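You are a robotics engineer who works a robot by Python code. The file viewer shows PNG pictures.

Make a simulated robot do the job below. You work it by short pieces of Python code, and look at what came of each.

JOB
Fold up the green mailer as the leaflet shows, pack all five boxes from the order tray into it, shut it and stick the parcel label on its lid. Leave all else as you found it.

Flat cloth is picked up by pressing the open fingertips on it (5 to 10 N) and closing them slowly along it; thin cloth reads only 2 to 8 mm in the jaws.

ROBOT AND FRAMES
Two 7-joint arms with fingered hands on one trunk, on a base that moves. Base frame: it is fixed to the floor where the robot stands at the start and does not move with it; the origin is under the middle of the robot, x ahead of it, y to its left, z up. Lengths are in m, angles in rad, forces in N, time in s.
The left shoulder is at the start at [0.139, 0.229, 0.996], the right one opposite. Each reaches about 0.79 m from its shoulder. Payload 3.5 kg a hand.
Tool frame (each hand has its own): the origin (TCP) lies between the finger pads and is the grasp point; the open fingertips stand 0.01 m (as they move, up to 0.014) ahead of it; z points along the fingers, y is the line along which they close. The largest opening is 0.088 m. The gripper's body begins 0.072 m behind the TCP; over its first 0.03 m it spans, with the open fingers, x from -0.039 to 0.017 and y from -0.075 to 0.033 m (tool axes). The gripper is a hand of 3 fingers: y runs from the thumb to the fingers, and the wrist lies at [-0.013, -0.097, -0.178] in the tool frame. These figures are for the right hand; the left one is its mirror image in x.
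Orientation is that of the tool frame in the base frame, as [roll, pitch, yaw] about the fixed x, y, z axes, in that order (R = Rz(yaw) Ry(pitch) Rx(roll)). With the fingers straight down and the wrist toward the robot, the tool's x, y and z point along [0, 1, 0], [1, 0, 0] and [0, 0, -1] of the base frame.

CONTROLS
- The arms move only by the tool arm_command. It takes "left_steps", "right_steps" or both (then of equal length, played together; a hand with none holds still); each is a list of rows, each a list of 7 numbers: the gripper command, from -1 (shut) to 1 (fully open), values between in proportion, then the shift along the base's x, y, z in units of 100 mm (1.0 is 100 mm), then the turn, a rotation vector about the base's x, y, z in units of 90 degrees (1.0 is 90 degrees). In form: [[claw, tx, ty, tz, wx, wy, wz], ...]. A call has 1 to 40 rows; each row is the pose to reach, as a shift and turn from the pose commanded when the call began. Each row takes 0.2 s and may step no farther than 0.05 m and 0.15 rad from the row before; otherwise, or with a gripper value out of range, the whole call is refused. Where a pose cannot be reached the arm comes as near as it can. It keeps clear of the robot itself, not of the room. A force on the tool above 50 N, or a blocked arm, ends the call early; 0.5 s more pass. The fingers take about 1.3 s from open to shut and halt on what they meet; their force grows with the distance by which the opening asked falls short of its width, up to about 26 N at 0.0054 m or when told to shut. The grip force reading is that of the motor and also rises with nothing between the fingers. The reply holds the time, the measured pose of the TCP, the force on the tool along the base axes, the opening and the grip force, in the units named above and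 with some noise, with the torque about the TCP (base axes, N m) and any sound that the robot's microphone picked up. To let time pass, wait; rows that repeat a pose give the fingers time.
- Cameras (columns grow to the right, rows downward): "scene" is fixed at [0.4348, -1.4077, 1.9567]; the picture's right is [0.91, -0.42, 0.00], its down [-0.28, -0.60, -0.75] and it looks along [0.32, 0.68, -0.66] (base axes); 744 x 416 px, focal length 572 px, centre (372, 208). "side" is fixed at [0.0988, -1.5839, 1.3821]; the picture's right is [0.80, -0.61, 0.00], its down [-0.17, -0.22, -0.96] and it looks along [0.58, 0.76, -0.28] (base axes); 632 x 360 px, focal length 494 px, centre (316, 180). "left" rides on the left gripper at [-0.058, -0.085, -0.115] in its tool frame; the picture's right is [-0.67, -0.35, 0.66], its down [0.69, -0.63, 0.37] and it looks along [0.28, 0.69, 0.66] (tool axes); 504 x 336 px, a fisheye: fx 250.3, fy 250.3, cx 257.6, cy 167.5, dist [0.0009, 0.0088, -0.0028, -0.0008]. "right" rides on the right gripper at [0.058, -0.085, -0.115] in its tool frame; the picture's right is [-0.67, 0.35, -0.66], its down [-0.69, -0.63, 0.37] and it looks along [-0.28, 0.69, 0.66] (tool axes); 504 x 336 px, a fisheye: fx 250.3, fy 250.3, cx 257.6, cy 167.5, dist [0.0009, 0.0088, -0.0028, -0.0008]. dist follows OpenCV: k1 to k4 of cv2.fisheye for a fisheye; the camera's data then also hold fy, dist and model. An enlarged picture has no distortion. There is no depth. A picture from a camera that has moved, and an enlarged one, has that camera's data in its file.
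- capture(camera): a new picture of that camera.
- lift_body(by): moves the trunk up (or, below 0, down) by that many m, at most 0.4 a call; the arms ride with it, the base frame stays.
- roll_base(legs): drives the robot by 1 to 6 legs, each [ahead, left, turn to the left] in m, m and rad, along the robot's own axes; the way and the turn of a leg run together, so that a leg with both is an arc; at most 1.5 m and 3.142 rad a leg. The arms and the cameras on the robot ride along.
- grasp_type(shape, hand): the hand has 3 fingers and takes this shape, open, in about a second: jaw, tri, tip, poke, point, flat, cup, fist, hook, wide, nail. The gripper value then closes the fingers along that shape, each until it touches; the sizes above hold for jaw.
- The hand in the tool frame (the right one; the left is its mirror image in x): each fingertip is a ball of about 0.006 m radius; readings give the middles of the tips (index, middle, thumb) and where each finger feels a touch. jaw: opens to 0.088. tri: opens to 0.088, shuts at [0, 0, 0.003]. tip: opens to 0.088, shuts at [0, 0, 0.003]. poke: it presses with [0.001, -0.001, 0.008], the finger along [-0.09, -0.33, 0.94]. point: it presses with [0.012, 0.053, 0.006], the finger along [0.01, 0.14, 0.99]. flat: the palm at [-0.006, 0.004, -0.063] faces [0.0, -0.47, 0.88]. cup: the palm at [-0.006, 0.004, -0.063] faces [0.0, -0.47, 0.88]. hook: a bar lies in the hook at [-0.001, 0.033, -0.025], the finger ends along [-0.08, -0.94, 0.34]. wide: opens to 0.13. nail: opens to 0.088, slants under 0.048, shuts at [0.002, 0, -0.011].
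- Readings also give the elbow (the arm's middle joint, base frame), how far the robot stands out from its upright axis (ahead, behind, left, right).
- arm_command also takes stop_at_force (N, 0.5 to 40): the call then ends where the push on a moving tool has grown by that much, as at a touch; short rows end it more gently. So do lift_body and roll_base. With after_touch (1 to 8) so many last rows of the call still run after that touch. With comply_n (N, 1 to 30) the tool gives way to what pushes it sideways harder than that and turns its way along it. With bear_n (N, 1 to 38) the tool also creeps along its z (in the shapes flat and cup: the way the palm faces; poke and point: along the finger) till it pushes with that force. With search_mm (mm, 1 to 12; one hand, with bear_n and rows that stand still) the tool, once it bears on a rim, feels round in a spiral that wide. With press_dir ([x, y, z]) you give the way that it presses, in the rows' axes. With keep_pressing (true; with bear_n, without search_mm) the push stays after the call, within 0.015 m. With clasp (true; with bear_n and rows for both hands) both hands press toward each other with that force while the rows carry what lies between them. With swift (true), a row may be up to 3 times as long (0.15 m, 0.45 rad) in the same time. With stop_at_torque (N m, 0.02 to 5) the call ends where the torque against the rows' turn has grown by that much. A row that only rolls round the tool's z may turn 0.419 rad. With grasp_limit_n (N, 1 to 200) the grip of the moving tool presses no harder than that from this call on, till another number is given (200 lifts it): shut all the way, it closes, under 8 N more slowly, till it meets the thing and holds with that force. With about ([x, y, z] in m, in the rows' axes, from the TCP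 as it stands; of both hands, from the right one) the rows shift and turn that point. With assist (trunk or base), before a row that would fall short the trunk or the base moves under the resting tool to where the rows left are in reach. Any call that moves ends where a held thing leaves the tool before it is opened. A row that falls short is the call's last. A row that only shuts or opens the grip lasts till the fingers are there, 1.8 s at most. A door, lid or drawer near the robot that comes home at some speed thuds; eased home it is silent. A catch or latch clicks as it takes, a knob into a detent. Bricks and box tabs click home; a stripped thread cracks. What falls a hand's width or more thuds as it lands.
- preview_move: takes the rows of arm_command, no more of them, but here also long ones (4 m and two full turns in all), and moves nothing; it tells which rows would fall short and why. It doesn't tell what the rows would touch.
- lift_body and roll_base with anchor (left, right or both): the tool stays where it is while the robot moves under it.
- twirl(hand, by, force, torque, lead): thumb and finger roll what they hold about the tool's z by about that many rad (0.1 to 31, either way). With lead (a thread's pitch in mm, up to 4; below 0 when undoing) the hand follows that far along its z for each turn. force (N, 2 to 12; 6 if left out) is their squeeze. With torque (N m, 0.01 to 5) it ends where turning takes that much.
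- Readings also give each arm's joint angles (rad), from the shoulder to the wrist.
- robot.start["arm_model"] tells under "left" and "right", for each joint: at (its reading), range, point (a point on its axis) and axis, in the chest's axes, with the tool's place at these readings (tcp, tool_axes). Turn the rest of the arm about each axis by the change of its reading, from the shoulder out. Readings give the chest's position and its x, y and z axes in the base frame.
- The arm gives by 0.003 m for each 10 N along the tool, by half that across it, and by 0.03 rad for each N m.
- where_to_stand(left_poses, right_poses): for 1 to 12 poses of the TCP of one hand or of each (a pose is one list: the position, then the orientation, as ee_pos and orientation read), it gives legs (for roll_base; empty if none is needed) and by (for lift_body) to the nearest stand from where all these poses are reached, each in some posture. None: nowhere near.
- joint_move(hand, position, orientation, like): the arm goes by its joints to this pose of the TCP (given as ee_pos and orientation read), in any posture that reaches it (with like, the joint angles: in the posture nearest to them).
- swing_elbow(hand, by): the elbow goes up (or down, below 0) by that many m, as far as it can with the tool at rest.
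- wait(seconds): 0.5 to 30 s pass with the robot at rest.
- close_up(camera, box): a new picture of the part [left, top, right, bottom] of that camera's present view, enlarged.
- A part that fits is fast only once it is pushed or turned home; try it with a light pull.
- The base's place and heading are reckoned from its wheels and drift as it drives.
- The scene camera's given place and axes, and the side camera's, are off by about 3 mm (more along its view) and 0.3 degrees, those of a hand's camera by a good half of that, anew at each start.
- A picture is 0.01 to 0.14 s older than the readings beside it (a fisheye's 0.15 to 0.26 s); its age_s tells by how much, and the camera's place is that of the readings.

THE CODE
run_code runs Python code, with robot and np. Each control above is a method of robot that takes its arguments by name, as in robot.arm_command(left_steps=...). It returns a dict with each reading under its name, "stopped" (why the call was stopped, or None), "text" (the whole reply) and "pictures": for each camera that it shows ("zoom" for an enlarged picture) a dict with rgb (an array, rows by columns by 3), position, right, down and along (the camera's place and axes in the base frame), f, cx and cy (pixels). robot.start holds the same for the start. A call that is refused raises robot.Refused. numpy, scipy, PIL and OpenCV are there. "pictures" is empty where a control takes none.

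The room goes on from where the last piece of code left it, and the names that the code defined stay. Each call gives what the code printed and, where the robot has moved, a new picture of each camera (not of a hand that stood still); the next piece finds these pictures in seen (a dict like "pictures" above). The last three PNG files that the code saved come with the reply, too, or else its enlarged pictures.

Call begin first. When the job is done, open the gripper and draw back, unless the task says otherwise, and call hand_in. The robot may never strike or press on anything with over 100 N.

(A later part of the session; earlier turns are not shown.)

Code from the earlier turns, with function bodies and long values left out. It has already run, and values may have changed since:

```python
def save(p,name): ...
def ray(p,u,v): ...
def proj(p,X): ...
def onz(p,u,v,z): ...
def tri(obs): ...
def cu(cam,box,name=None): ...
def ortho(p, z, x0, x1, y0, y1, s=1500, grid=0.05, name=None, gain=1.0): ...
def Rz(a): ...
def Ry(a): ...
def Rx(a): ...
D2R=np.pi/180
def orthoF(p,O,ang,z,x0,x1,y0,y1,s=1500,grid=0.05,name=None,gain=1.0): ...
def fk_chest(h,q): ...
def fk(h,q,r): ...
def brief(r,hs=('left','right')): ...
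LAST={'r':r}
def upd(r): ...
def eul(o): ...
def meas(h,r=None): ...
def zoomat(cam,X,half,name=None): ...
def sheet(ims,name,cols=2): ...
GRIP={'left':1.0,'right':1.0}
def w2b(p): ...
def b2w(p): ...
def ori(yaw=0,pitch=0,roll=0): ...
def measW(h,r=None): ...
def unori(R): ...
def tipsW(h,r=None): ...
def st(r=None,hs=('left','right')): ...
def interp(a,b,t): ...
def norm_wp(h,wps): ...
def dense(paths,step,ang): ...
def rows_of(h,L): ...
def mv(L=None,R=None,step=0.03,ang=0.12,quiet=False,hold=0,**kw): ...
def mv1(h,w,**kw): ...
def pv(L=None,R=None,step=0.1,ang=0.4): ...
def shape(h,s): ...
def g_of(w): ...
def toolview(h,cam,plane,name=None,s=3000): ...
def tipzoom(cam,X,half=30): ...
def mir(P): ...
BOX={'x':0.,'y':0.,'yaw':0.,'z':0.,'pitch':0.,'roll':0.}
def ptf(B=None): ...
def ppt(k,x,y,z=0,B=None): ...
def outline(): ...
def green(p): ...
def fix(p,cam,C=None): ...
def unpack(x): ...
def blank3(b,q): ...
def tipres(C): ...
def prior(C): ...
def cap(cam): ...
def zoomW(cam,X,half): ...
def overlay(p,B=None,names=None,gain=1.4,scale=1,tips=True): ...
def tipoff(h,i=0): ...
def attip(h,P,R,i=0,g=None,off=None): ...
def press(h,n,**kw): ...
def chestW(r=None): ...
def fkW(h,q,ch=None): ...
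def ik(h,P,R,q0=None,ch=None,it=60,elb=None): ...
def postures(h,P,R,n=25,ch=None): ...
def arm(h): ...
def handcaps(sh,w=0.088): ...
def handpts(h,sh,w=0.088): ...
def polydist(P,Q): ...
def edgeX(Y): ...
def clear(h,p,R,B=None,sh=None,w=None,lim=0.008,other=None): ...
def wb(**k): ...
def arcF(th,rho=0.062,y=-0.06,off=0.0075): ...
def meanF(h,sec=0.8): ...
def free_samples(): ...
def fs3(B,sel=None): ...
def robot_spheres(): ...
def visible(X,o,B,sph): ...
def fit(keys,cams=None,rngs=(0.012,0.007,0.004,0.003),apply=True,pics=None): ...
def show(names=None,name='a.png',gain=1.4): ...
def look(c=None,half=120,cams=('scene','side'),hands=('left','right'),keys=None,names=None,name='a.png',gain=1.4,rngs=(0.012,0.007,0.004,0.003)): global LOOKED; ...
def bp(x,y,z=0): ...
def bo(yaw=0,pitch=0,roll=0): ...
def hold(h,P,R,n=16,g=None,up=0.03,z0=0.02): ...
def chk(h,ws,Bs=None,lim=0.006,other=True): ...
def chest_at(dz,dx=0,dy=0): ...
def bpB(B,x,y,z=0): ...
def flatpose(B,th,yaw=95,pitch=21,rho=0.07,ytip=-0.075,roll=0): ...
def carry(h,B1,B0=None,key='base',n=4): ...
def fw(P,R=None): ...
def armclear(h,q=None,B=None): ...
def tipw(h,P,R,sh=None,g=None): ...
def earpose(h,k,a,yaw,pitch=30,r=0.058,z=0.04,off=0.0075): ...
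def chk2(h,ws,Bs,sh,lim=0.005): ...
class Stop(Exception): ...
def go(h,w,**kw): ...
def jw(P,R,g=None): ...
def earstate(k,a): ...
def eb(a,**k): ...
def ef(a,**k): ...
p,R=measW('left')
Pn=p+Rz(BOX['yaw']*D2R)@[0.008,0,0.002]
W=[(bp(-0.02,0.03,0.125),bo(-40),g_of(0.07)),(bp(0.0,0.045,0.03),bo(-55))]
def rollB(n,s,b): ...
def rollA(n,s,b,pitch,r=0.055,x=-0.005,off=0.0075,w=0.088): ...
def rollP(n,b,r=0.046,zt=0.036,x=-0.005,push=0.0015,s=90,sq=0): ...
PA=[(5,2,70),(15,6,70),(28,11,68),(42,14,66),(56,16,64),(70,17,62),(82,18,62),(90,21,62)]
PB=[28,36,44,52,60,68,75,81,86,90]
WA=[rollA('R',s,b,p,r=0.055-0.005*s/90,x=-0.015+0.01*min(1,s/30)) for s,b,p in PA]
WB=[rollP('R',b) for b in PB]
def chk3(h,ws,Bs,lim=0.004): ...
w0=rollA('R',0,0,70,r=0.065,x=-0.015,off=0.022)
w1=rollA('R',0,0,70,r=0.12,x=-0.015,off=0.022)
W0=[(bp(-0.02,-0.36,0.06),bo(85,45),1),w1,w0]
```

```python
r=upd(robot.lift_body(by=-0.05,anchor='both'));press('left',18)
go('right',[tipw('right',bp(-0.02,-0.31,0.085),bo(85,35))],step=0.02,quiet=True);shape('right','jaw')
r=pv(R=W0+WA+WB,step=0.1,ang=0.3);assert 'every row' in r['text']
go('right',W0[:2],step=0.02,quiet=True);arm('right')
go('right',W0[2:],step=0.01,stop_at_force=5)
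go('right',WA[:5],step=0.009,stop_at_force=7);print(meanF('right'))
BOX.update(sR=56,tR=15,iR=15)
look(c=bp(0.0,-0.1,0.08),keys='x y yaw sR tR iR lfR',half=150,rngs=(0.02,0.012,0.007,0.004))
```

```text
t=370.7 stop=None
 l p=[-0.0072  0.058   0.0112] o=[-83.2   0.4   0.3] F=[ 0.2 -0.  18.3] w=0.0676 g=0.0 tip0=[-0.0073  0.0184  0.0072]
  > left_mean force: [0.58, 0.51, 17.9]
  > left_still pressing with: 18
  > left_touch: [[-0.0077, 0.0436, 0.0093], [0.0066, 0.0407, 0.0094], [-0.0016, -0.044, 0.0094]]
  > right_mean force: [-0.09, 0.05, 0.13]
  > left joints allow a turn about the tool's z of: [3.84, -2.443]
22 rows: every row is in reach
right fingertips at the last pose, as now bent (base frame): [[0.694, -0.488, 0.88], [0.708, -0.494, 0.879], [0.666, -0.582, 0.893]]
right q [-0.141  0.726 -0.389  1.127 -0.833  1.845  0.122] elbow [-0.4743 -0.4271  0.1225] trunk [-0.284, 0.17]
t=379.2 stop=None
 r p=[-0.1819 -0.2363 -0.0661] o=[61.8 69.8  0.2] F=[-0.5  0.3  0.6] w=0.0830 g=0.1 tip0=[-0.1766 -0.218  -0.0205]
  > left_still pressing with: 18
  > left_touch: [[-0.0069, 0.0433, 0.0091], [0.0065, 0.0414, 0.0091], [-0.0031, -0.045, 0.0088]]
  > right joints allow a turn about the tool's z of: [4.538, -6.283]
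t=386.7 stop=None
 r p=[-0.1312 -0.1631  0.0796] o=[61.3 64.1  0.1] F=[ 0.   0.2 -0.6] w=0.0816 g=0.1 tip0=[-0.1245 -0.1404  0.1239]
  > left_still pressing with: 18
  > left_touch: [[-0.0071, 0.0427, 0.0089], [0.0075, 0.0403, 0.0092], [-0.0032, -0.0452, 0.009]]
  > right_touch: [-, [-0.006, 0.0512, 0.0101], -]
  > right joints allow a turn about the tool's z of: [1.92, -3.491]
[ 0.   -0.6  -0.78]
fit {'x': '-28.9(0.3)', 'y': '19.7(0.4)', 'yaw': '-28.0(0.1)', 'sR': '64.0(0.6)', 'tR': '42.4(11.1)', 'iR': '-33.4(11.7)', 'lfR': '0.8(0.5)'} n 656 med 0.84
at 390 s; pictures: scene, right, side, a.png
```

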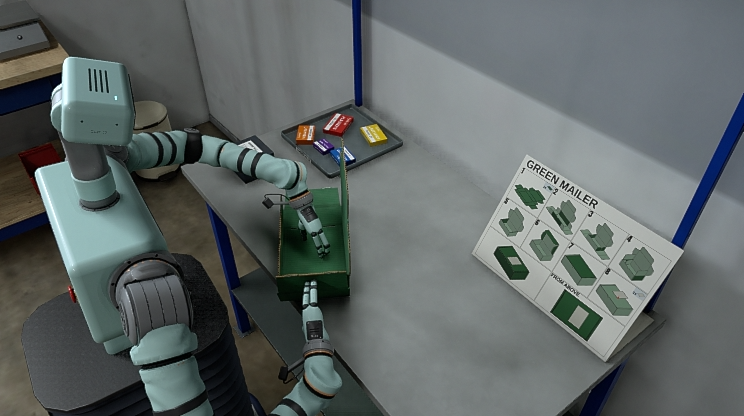

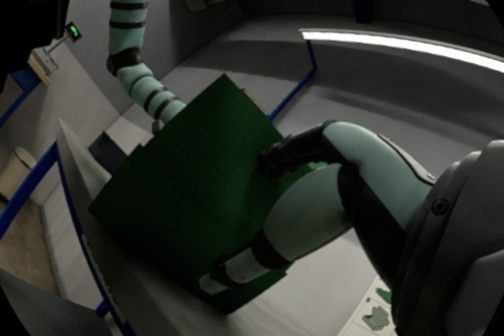

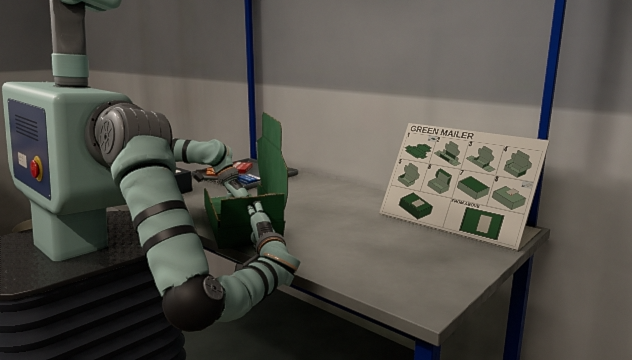

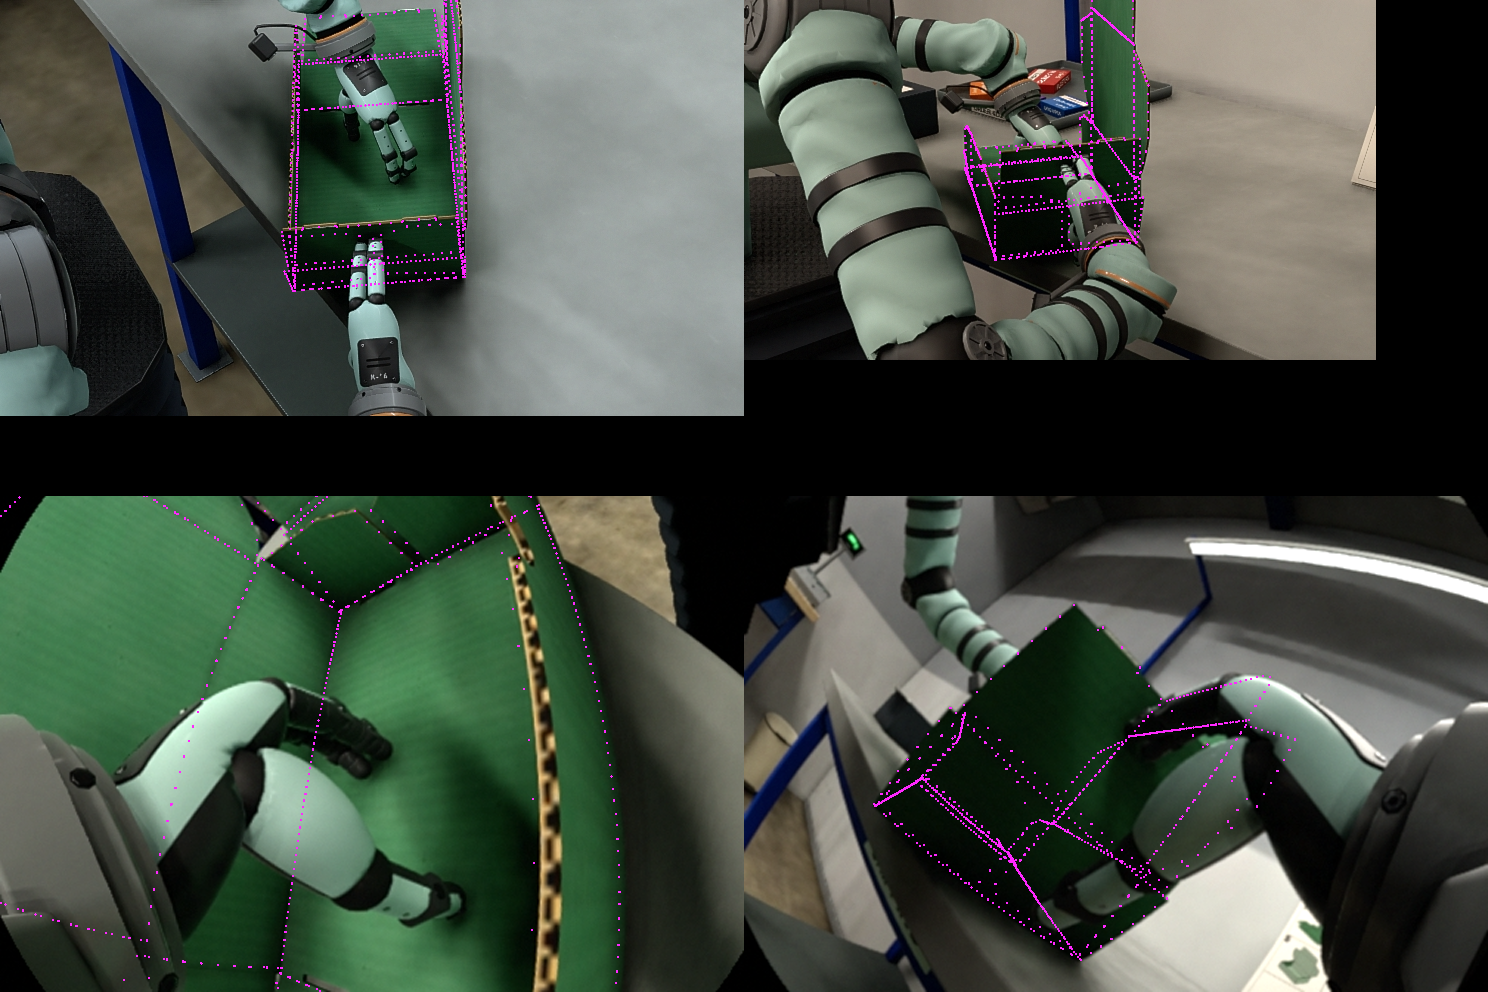

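```python
_ptf=ptf
def ptf(B=None):
    B=dict(B or BOX)
    for n in'LR':
        if 'b'+n in B: B['t'+n]=B['i'+n]=B['b'+n]
    return _ptf(B)
BOX.update(bR=6.,bL=0.)
def rollB(n,s,b): return wb(**{'s'+n:s,'b'+n:b,'t'+n:b,'i'+n:b})
WB=[rollP('R',b,zt=0.034,push=0.001) for b in PB]
go('right',WA[5:],step=0.007,stop_at_force=7);print(meanF('right'))
go('right',WB[:3],step=0.006,ang=0.06,stop_at_force=9);print(meanF('right'))
BOX.update(sR=90,bR=43,tR=43,iR=43)
look(c=bp(0.0,-0.1,0.08),keys='x y yaw sR bR',half=130,rngs=(0.02,0.012,0.007,0.004))
```

```text
t=396.0 stop=None
 r p=[-0.0922 -0.0903  0.0862] o=[62.3 62.2 -0.5] F=[-0.5 -2.1  1.2] w=0.0820 g=0.1 tip0=[-0.0851 -0.0661  0.1297]
  > left_still pressing with: 18
  > left_touch: [[-0.0071, 0.0434, 0.0092], [0.0072, 0.0409, 0.009], [-0.0028, -0.0451, 0.0089]]
  > right_touch: [-, [-0.0076, 0.0519, 0.01], -]
  > right joints allow a turn about the tool's z of: [2.443, -3.491]
[-1.29 -1.16  0.27]
t=399.4 stop=None
 r p=[-0.0848 -0.0732  0.0644] o=[61.7 46.2  0.3] F=[-1.5 -4.1  3.6] w=0.0784 g=4.9 tip0=[-0.0758 -0.0444  0.0881]
  > left_still pressing with: 18
  > left_touch: [[-0.0088, 0.0433, 0.0093], [0.007, 0.0397, 0.0083], [-0.0018, -0.0466, 0.0096]]
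  > right_touch: [[0.0053, 0.0347, 0.0081], -, [0.0001, -0.0347, 0.0079]]
  > right joints allow a turn about the tool's z of: [2.269, -3.84]
[-1.63 -3.88  4.48]
fit {'x': '-29.5(0.4)', 'y': '19.2(0.5)', 'yaw': '-28.1(0.1)', 'sR': '94.9(0.7)', 'bR': '42.5(0.4)'} n 540 med 0.89
at 400 s; pictures: scene, right, side, a.png
```

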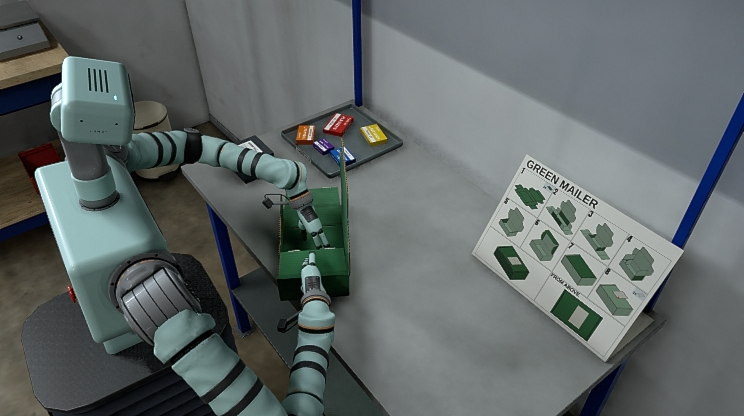

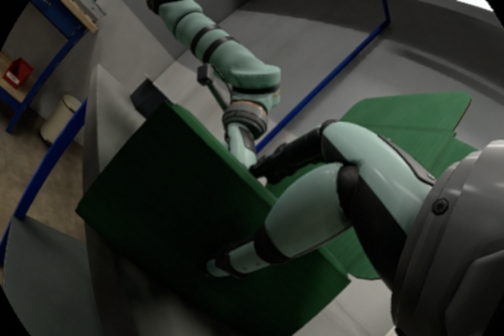

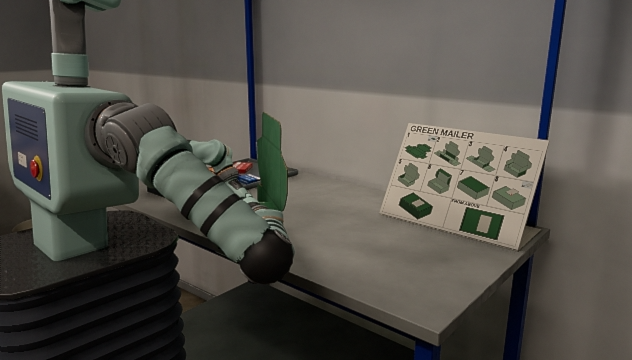

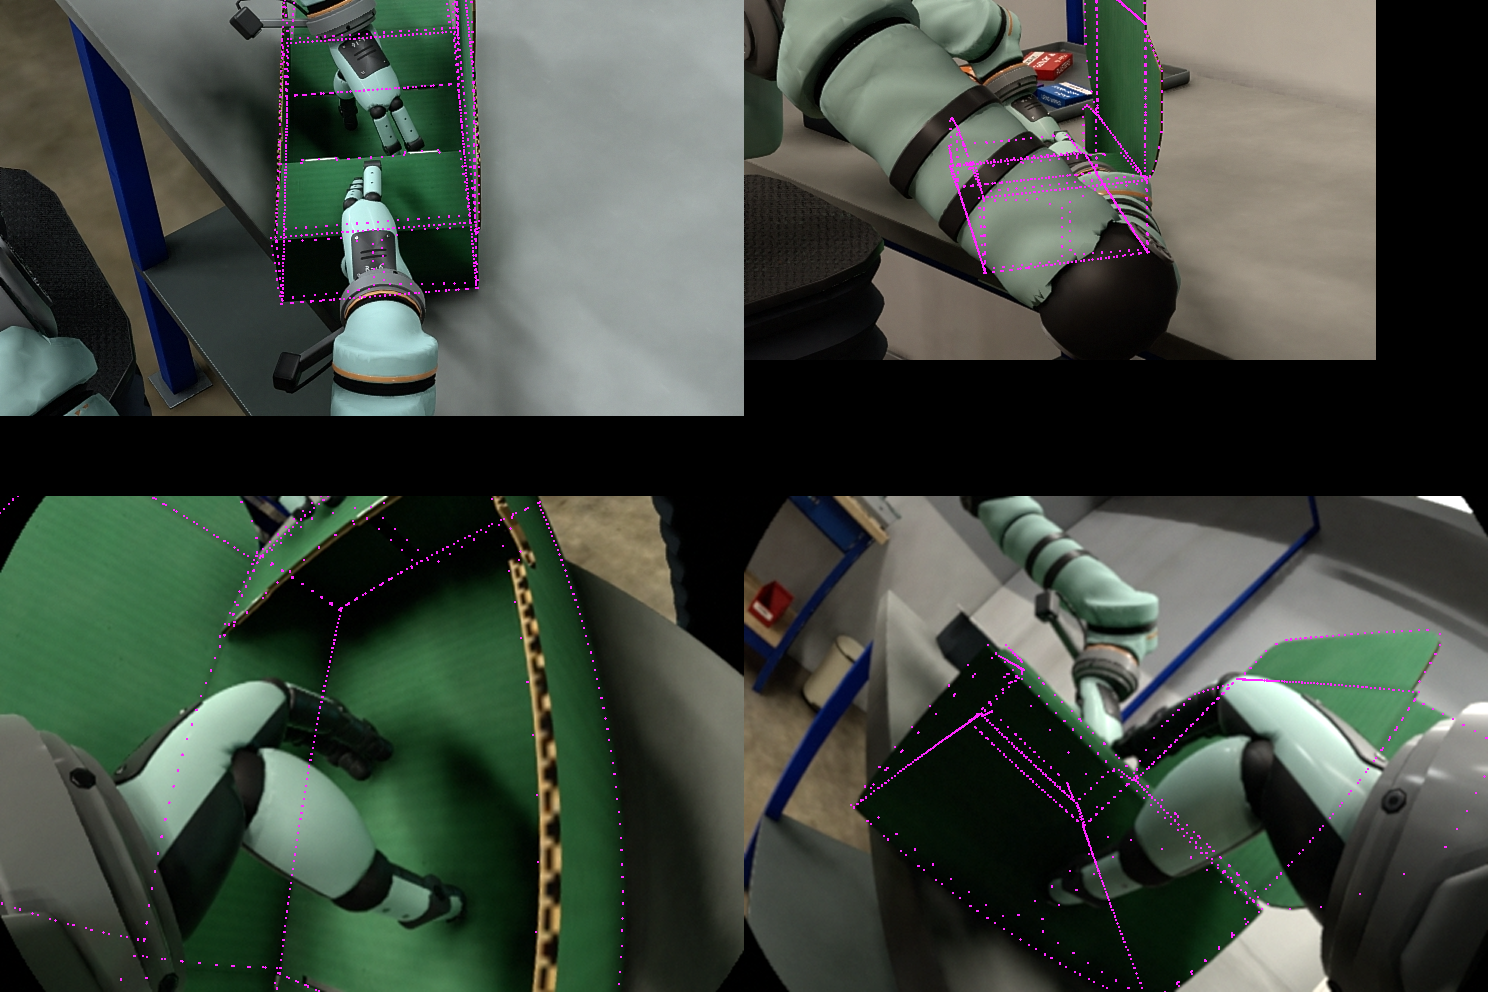

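```python
r=LAST['r'];print(r['right_fingertips'],GRIP,(GRIP['right']+1)/2*0.088)
def w2box(P): return (np.array(P)-[BOX['x'],BOX['y'],0])@Rz(BOX['yaw']*D2R)
print(w2box(tipsW('right')))
a=zoomW('scene',bp(-0.03,-0.11,0.06),45);b=zoomW('right',bp(-0.07,-0.13,0.05),110);c=zoomW('left',bp(0.03,-0.11,0.04),110)
sheet([overlay(a,names=[],gain=2),overlay(b,names=[],gain=2.5),overlay(c,names=[],gain=2.5),overlay(a,names=['sR','iR','tR','front','back'],gain=2)],'a.png')
```

```text
[[0.0049, 0.0362, 0.0051], [-0.0084, 0.0441, 0.0034], [0.0002, -0.0391, 0.003]] {'left': 0.590909090909091, 'right': 0.5874012355946285} 0.06984565436616365
[[-0.0102 -0.0788  0.0869]
 [ 0.0031 -0.0746  0.0938]
 [-0.0058 -0.1325  0.034 ]]
at 400 s; pictures: a.png
```

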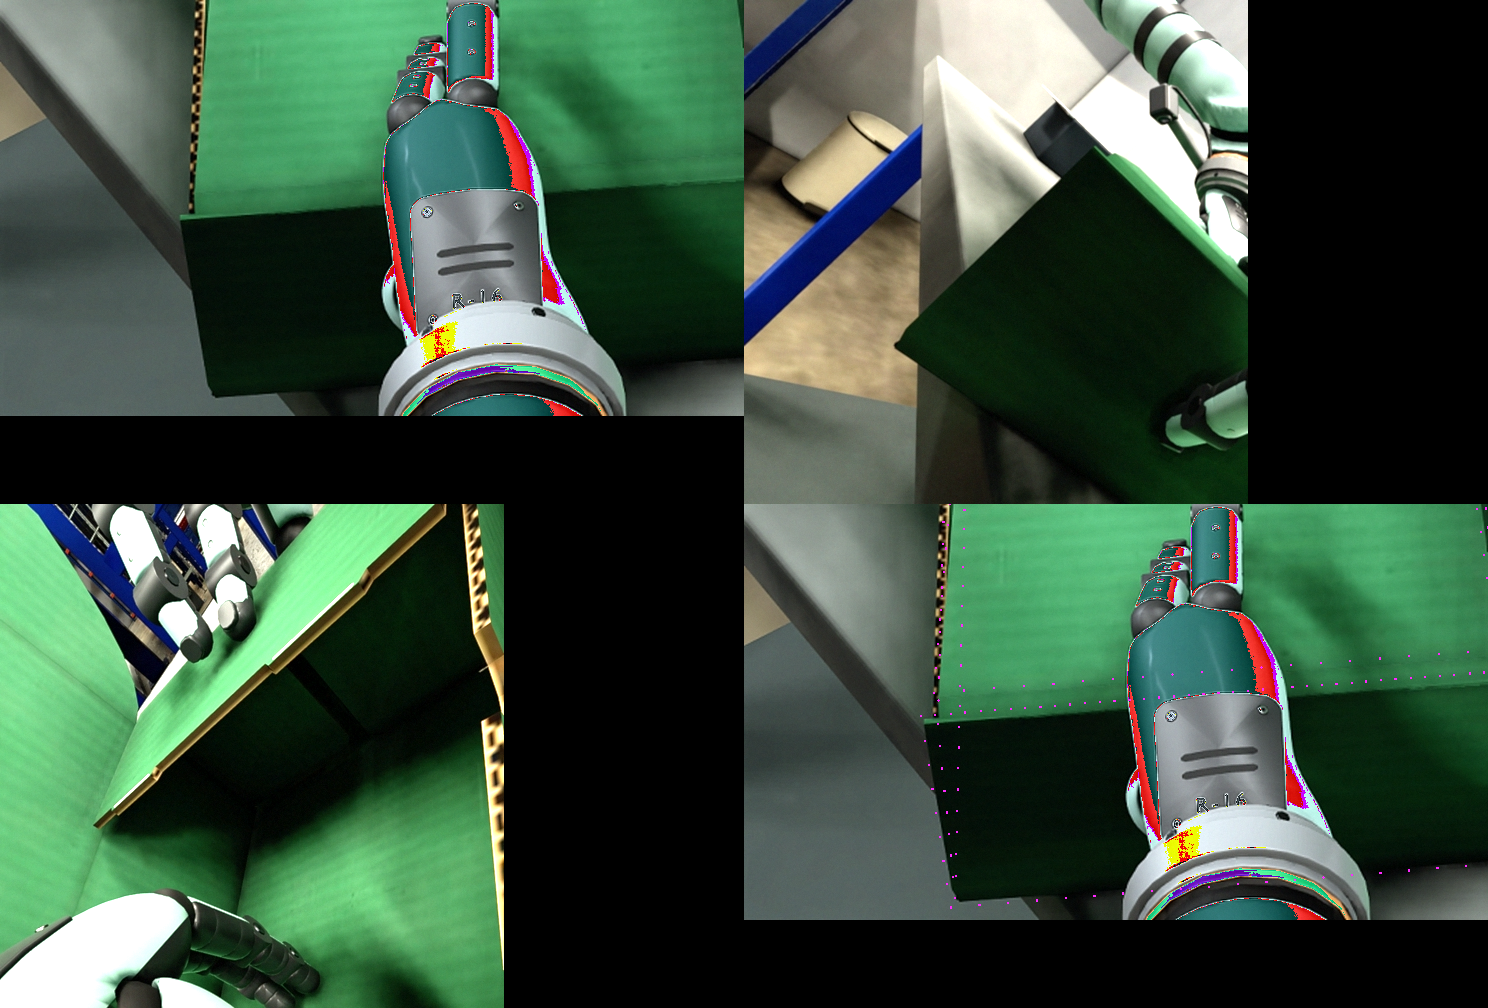

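```python
_ov=overlay
def overlay(p,B=None,names=None,gain=1.4,scale=1,tips=True): return _ov(p,B,names,float(gain),scale)
BOX.update(sR=90,x=-0.0287,y=0.020)
WB=[rollP('R',b,zt=0.034,push=-0.001) for b in PB]
go('right',WB[3:7],step=0.005,ang=0.05,stop_at_force=10);print(meanF('right'));print(LAST['r']['right_fingertips'],w2box(tipsW('right')))
BOX.update(bR=73,tR=73,iR=73)
look(c=bp(0.0,-0.1,0.05),keys='x y yaw sR bR',half=110,rngs=(0.015,0.007,0.004),gain=1.8)
```

```text
t=401.7 stop=stopped in row 5 (right hand): the held thing left the tool; the commanded pose is now the measured one
 r p=[-0.085  -0.0736  0.061 ] o=[62.5 38.9 -0.2] F=[-0.7  0.5  3.3] w=0.0766 g=5.2 tip0=[-0.0748 -0.0435  0.0798]
  > left_still pressing with: 18
  > left_touch: [[-0.0082, 0.0427, 0.0081], [0.0069, 0.0397, 0.0085], [-0.0035, -0.0462, 0.0095]]
  > right_touch: [[0.0046, 0.0348, 0.0081], -, -]
  > right joints allow a turn about the tool's z of: [2.443, -4.014]
  > stopped in row 5 (right hand): the held thing left the tool; the commanded pose is now the measured one
Traceback (most recent call last):
  File "code59", line 6, in <module>
    go('right',WB[3:7],step=0.005,ang=0.05,stop_at_force=10);print(meanF('right'));print(LAST['r']['right_fingertips'],w2box(tipsW('right')))
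    ~~^^^^^^^^^^^^^^^^^^^^^^^^^^^^^^^^^^^^^^^^^^^^^^^^^^^^^^
  File "code45", line 7, in go
    raise Stop(r['stopped'] or 'reach')
Stop: stopped in row 5 (right hand): the held thing left the tool; the commanded pose is now the measured one
at 402 s; pictures: scene, right, side
```

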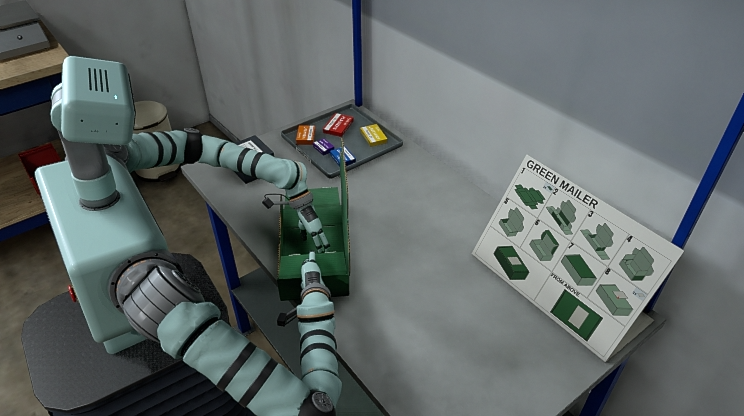

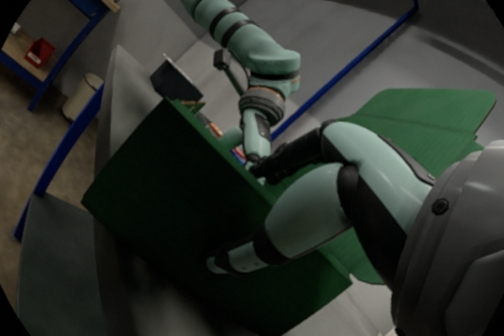

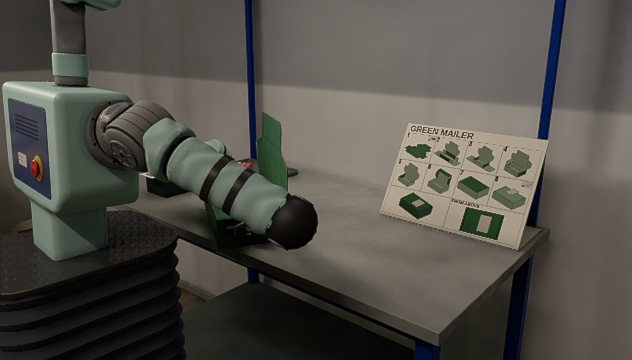

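```python
r=LAST['r'];print(r['right_fingertips'],GRIP,w2box(tipsW('right')))
GRIP['right']=WB[3][2]
go('right',WB[3:5],step=0.005,ang=0.05,stop_at_force=10,hold=2,grasp_limit_n=26);print(LAST['r']['right_fingertips'],w2box(tipsW('right')),(GRIP['right']+1)*0.044)
BOX.update(bR=58,tR=58,iR=58)
look(c=bp(0.0,-0.1,0.05),keys='x y yaw sR bR',half=110,rngs=(0.015,0.007,0.004),gain=1.8)
```

```text
[[0.0049, 0.0362, 0.0051], [-0.0097, 0.0434, 0.0038], [-0.0002, -0.0374, 0.004]] {'left': 0.590909090909091, 'right': -0.2399361259301097} [[-0.0109 -0.0777  0.0798]
 [ 0.0037 -0.0728  0.0853]
 [-0.0051 -0.1356  0.0344]]
t=405.7 stop=None
 r p=[-0.0855 -0.0766  0.0538] o=[61.5 28.7  0. ] F=[-0.2  0.4  2.3] w=0.0766 g=5.1 tip0=[-0.0729 -0.0431  0.0674]
  > left_mean force: [0.79, -0.74, 18.28]
  > left_still pressing with: 18
  > left_touch: [[-0.0075, 0.0429, 0.0091], [0.0069, 0.0404, 0.0084], [-0.0022, -0.0466, 0.0088]]
  > right_mean force: [-0.84, 0.21, 3.3]
  > right_touch: [[0.0044, 0.0349, 0.008], -, -]
  > right joints allow a turn about the tool's z of: [2.269, -4.363]
[[0.0049, 0.0377, 0.0051], [-0.0097, 0.0434, 0.0038], [-0.0002, -0.0374, 0.004]] [[-0.0094 -0.0764  0.0674]
 [ 0.0053 -0.0722  0.0713]
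 [-0.0047 -0.1429  0.0323]] 0.05391301028814612
fit {'x': '-30.6(0.4)', 'y': '17.5(0.6)', 'yaw': '-28.0(0.1)', 'sR': '95.5(0.7)', 'bR': '54.2(0.4)'} n 592 med 0.9
at 408 s; pictures: scene, right, side, a.png
```

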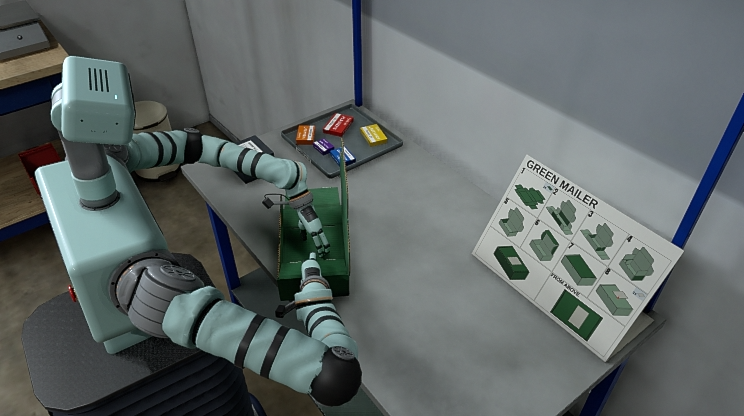

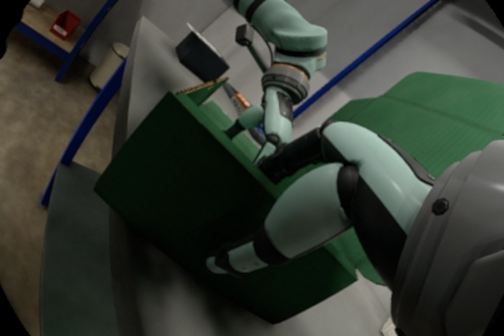

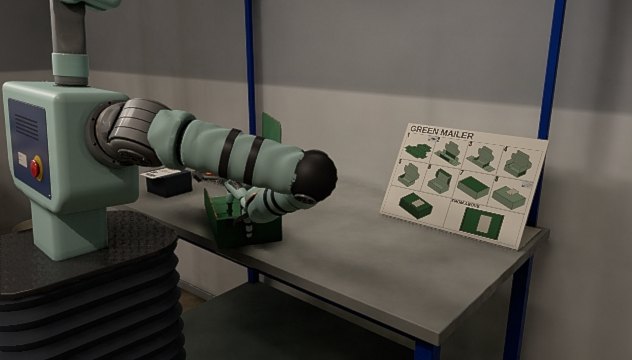

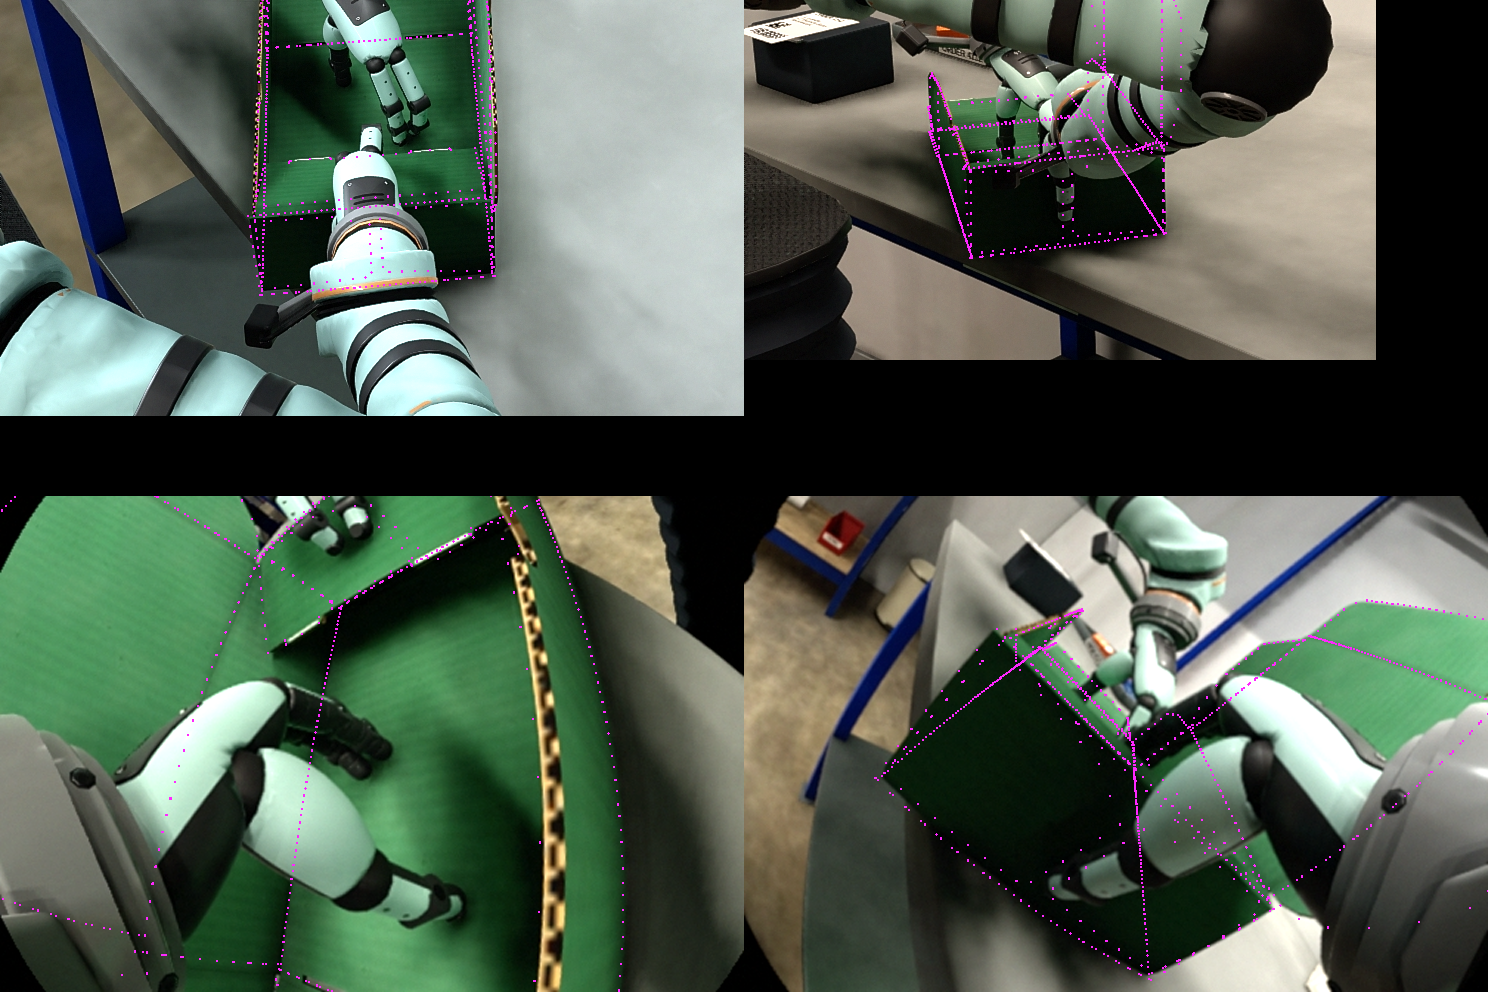

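```python
BOX.update(sR=90,x=-0.0287,y=0.020,bR=56)
def fing(h):
    r=LAST['r'];print('   tips',np.array(r[h+'_fingertips']).tolist(),'box',np.round(w2box(tipsW(h)),4).tolist())
p,R=measW('right');Rb=Rz(BOX['yaw']*D2R)
mv(R=[(p+Rb@[0,0.003,0],None)],step=0.002,quiet=True);fing('right')
mv(R=[(None,None,-1)],grasp_limit_n=12,hold=4);fing('right')
```

```text
tips [[0.0059, 0.0371, 0.0054], [-0.0097, 0.0434, 0.0038], [-0.0002, -0.0374, 0.004]] box [[-0.0116, -0.0742, 0.0671], [0.0041, -0.0696, 0.0715], [-0.006, -0.1404, 0.0327]]
t=417.6 stop=None
 r p=[-0.0855 -0.0736  0.0541] o=[61.5 28.7  0. ] F=[-0.4  0.1  1.9] w=0.0766 g=5.0 tip0=[-0.0723 -0.0404  0.0662]
  > left_mean force: [0.51, -0.25, 18.08]
  > left_still pressing with: 18
  > left_touch: [[-0.0069, 0.0423, 0.0093], [0.0068, 0.0406, 0.0084], [-0.0037, -0.0457, 0.0095]]
  > right_mean force: [0.03, -0.22, 2.21]
  > right_touch: [[0.0045, 0.0327, 0.0076], -, -]
  > right joints allow a turn about the tool's z of: [2.269, -4.363]
   tips [[0.0042, 0.037, 0.0064], [-0.0097, 0.0434, 0.0038], [-0.0002, -0.0374, 0.004]] box [[-0.0101, -0.0737, 0.0662], [0.0038, -0.0695, 0.0716], [-0.0063, -0.1402, 0.0326]]
at 418 s; pictures: scene, side
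```

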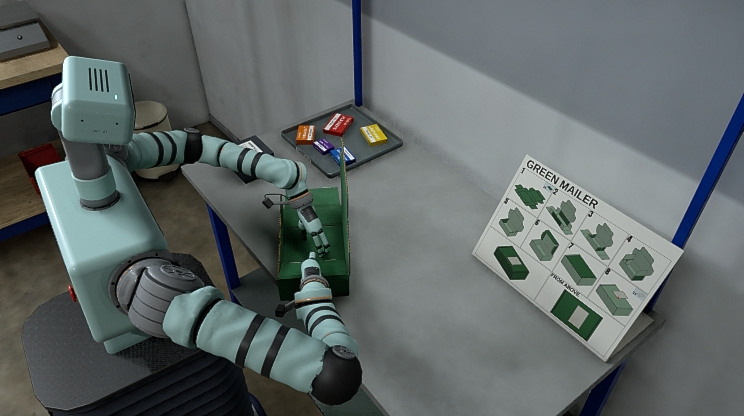

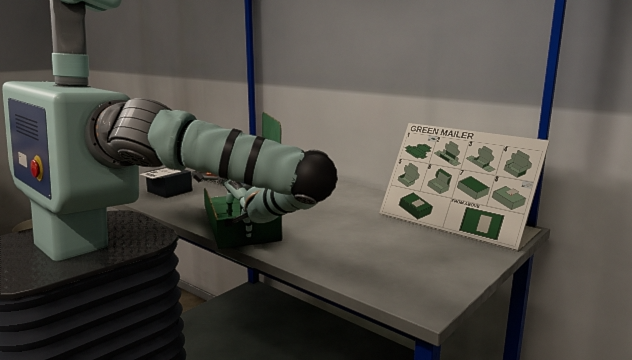

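```python
mv(R=[(None,None,g_of(0.082))],hold=2,grasp_limit_n=26);fing('right')
mv(R=[(None,None,-1)],hold=3);fing('right')
```

```text
t=421.2 stop=None
 r p=[-0.0848 -0.0735  0.0541] o=[61.7 28.6  0. ] F=[-0.4  0.7  1.6] w=0.0796 g=0.0 tip0=[-0.069  -0.0335  0.0736]
  > left_mean force: [0.37, -0.35, 17.99]
  > left_still pressing with: 18
  > left_touch: [[-0.0068, 0.043, 0.0091], [0.0074, 0.0396, 0.0088], [-0.0027, -0.0459, 0.0093]]
  > right_mean force: [0.0, -0.16, 1.34]
  > right_touch: [[0.0053, 0.0431, 0.0062], [-0.0092, 0.0431, 0.0063], -]
  > right joints allow a turn about the tool's z of: [2.269, -4.363]
   tips [[0.0051, 0.0468, 0.0033], [-0.0092, 0.0474, 0.003], [0.0008, -0.0476, 0.002]] box [[-0.0105, -0.0662, 0.0736], [0.0038, -0.0659, 0.0741], [-0.0067, -0.1497, 0.0296]]
t=423.7 stop=None
 r p=[-0.0851 -0.0744  0.0538] o=[61.7 28.5 -0.1] F=[-1.9 -2.3  0.1] w=0.0617 g=5.4 tip0=[-0.0704 -0.0375  0.0703]
  > left_mean force: [0.34, -0.2, 18.3]
  > left_still pressing with: 18
  > left_touch: [[-0.0082, 0.0426, 0.0092], [0.0075, 0.0401, 0.009], [-0.0027, -0.0456, 0.0096]]
  > right_mean force: [-0.48, -0.69, 0.47]
  > right_touch: [[0.0048, 0.0388, 0.0084], [-0.0092, 0.0383, 0.0067], [0.0, -0.0241, 0.0046]]
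  > right joints allow a turn about the tool's z of: [2.269, -4.363]
   tips [[0.0046, 0.0425, 0.0043], [-0.0087, 0.0424, 0.0023], [0.0005, -0.0293, 0.0033]] box [[-0.0099, -0.0704, 0.0703], [0.0034, -0.0715, 0.072], [-0.0061, -0.134, 0.0369]]
at 424 s; pictures: scene, right, side
```

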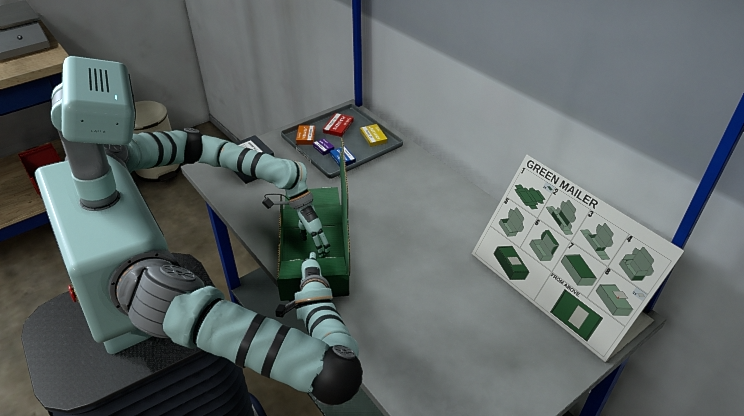

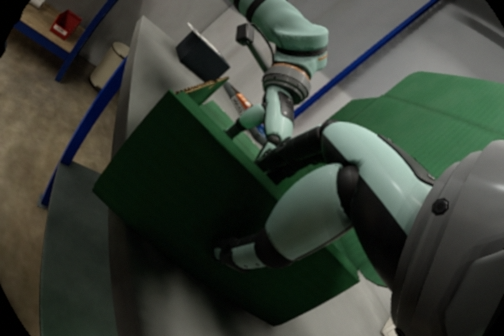

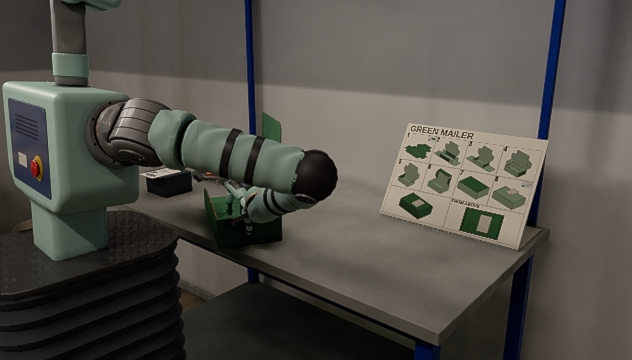

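```python
mv(R=[(None,None,g_of(0.068))],hold=2);fing('right')
def thumbstop(h,n,pitch,u=0.1385,z=0.034,x=-0.005):
    sg=1 if n=='L' else -1;R=bo(-sg*90,pitch);return (bp(x,sg*u,z)-R@tipoff(h,2),R,None)
w=thumbstop('right','R',42);print(w2box(np.array(LAST['r']['right_fingertips'])@w[1].T+w[0]))
def pushin(h,n,b,yaw=80,pitch=15,r=0.066,x=-0.004,off=0.0075):
    sg=1 if n=='L' else -1
    return tipw(h,ppt('i'+n,x,sg*(0.2143+r),-off,rollB(n,90,b)),bo(sg*yaw,pitch),'point')
for b,pt in[(47,42),(55,42),(65,62),(78,62),(90,62)]:
    q=pushin('left','R',b);print(b,clear('left',q[0],q[1],rollB('R',90,b),sh='point',lim=0.012,other=thumbstop('right','R',pt)))
```

```text
t=424.9 stop=None
 r p=[-0.0848 -0.0735  0.0542] o=[61.6 28.6 -0.1] F=[-0.3 -0.4  1.3] w=0.0663 g=0.2 tip0=[-0.0696 -0.0342  0.0728]
  > left_mean force: [0.15, -0.31, 18.06]
  > left_still pressing with: 18
  > left_touch: [[-0.0064, 0.0434, 0.0089], [0.0069, 0.0404, 0.0089], [-0.0023, -0.0459, 0.0084]]
  > right_mean force: [-0.31, -0.95, 0.47]
  > right_touch: [-, [-0.0092, 0.0423, 0.0066], -]
  > right joints allow a turn about the tool's z of: [2.269, -4.363]
   tips [[0.0053, 0.0456, 0.0037], [-0.0093, 0.0452, 0.003], [0.0003, -0.0319, 0.0033]] box [[-0.0106, -0.067, 0.0728], [0.0039, -0.0678, 0.0732], [-0.0061, -0.1353, 0.036]]
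[[-0.01   -0.0806  0.0856]
 [ 0.0046 -0.0814  0.0858]
 [-0.005  -0.1385  0.034 ]]
47 {'index:iR': -0.0, 'index:other': 5.2}
55 {'index:iR': 0.0, 'index:other': 7.6}
65 {'index:iR': 0.0}
78 {'cam:front': 2.5, 'index:iR': -0.0}
90 {'thumb:base': 11.4, 'index:base': 4.5, 'cam:front': -7.3, 'index:efR': -3.5, 'index:ebR': 2.4, 'index:sR': 6.3, 'index:iR': 0.0, 'index:table': 7.5, 'index:other': 8.6}
at 425 s; pictures: scene, right, side
```

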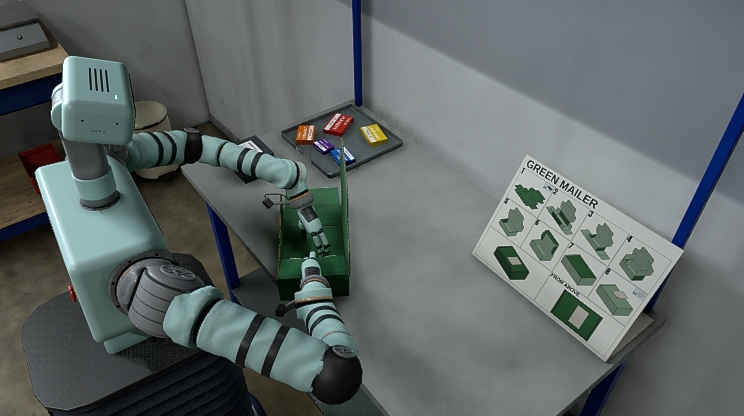

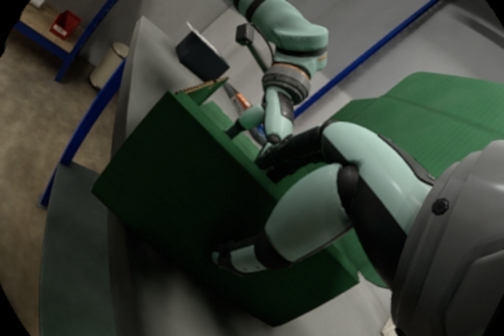

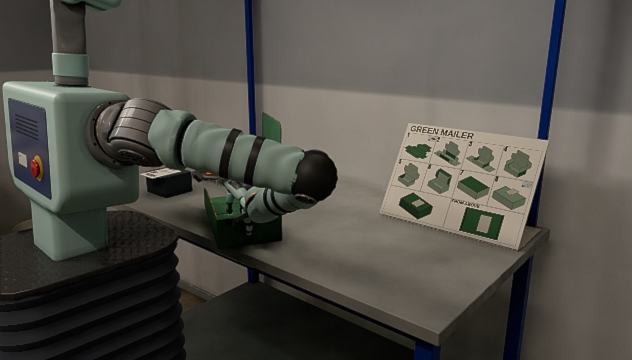

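```python
go('right',[thumbstop('right','R',35,u=0.136),thumbstop('right','R',42,u=0.1355)],step=0.004,ang=0.04,hold=2);fing('right')
p,R=measW('left')
go('left',[(p+[0,0,0.03],None),(bp(0.0,0.04,0.10),bo(-80,12))],step=0.015,quiet=True);shape('left','point')
def pl(b,**k): return pushin('left','R',b,yaw=87,pitch=12,**k)
for b in(47,90):
    q=pl(b);print(b,clear('left',q[0],q[1],rollB('R',90,b),lim=0.012,other=True))
r=pv(L=[pl(47,off=0.03)]+[pl(b) for b in(47,60,75,90)],step=0.05,ang=0.3);assert 'every row' in r['text']
go('left',[pl(47,off=0.03)],step=0.015);arm('left')
BOX.update(bR=46)
look(c=bp(0.0,-0.08,0.05),keys='x y yaw sR bR',half=110,rngs=(0.015,0.007,0.004),gain=1.6)
```

```text
t=426.8 stop=None
 r p=[-0.0862 -0.0784  0.0556] o=[61.8 42.   0.2] F=[-1.7 -1.1  1.7] w=0.0679 g=0.1 tip0=[-0.0739 -0.0441  0.083 ]
  > left_mean force: [0.84, 0.03, 17.68]
  > left_still pressing with: 18
  > left_touch: [[-0.0071, 0.0431, 0.0092], [0.0077, 0.0396, 0.0088], [-0.0033, -0.0465, 0.0091]]
  > right_mean force: [-0.97, -0.87, 0.98]
  > right_touch: [-, [-0.0085, 0.0406, 0.0067], [0.0004, -0.0294, 0.0065]]
  > right joints allow a turn about the tool's z of: [2.443, -3.84]
   tips [[0.0054, 0.0451, 0.0038], [-0.0093, 0.0452, 0.003], [-0.0001, -0.0329, 0.0024]] box [[-0.0099, -0.0778, 0.083], [0.0048, -0.0783, 0.0836], [-0.0046, -0.1368, 0.0318]]
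47 {'index:iR': -0.0, 'index:other': 0.5}
90 {'index:base': 4.5, 'cam:front': 7.9, 'index:efR': -3.5, 'index:ebR': 2.4, 'index:sR': 6.3, 'index:iR': 0.0, 'index:table': 7.5, 'mid:other': -8.1, 'palm:other': -14.0, 'index:other': -12.7}
5 rows: every row is in reach
left fingertips at the last pose, as now bent (base frame): [[0.689, -0.527, 0.864], [0.726, -0.468, 0.893], [0.692, -0.498, 0.881]]
t=431.4 stop=None
 l p=[-0.027   0.0131  0.0963] o=[-115.    11.9    0.2] F=[ 0.7  0.1 -0.5] w=0.0806 g=0.2 tip0=[-0.0581 -0.0284  0.1064]
  > right_touch: [[0.0053, 0.0375, 0.0062], [-0.0094, 0.036, 0.0064], [0.0003, -0.0276, 0.0059]]
  > left joints allow a turn about the tool's z of: [1.396, -2.618]
left q [ 1.068  0.613 -0.927  1.452  2.335 -1.491 -0.747] elbow [-0.1574  0.3429  0.2438] trunk [-0.285, 0.17]
fit {'x': '-31.1(0.4)', 'y': '16.8(0.7)', 'yaw': '-28.1(0.1)', 'sR': '92.2(0.7)', 'bR': '48.9(0.4)'} n 467 med 1.1
at 432 s; pictures: scene, right, left, side, a.png
```

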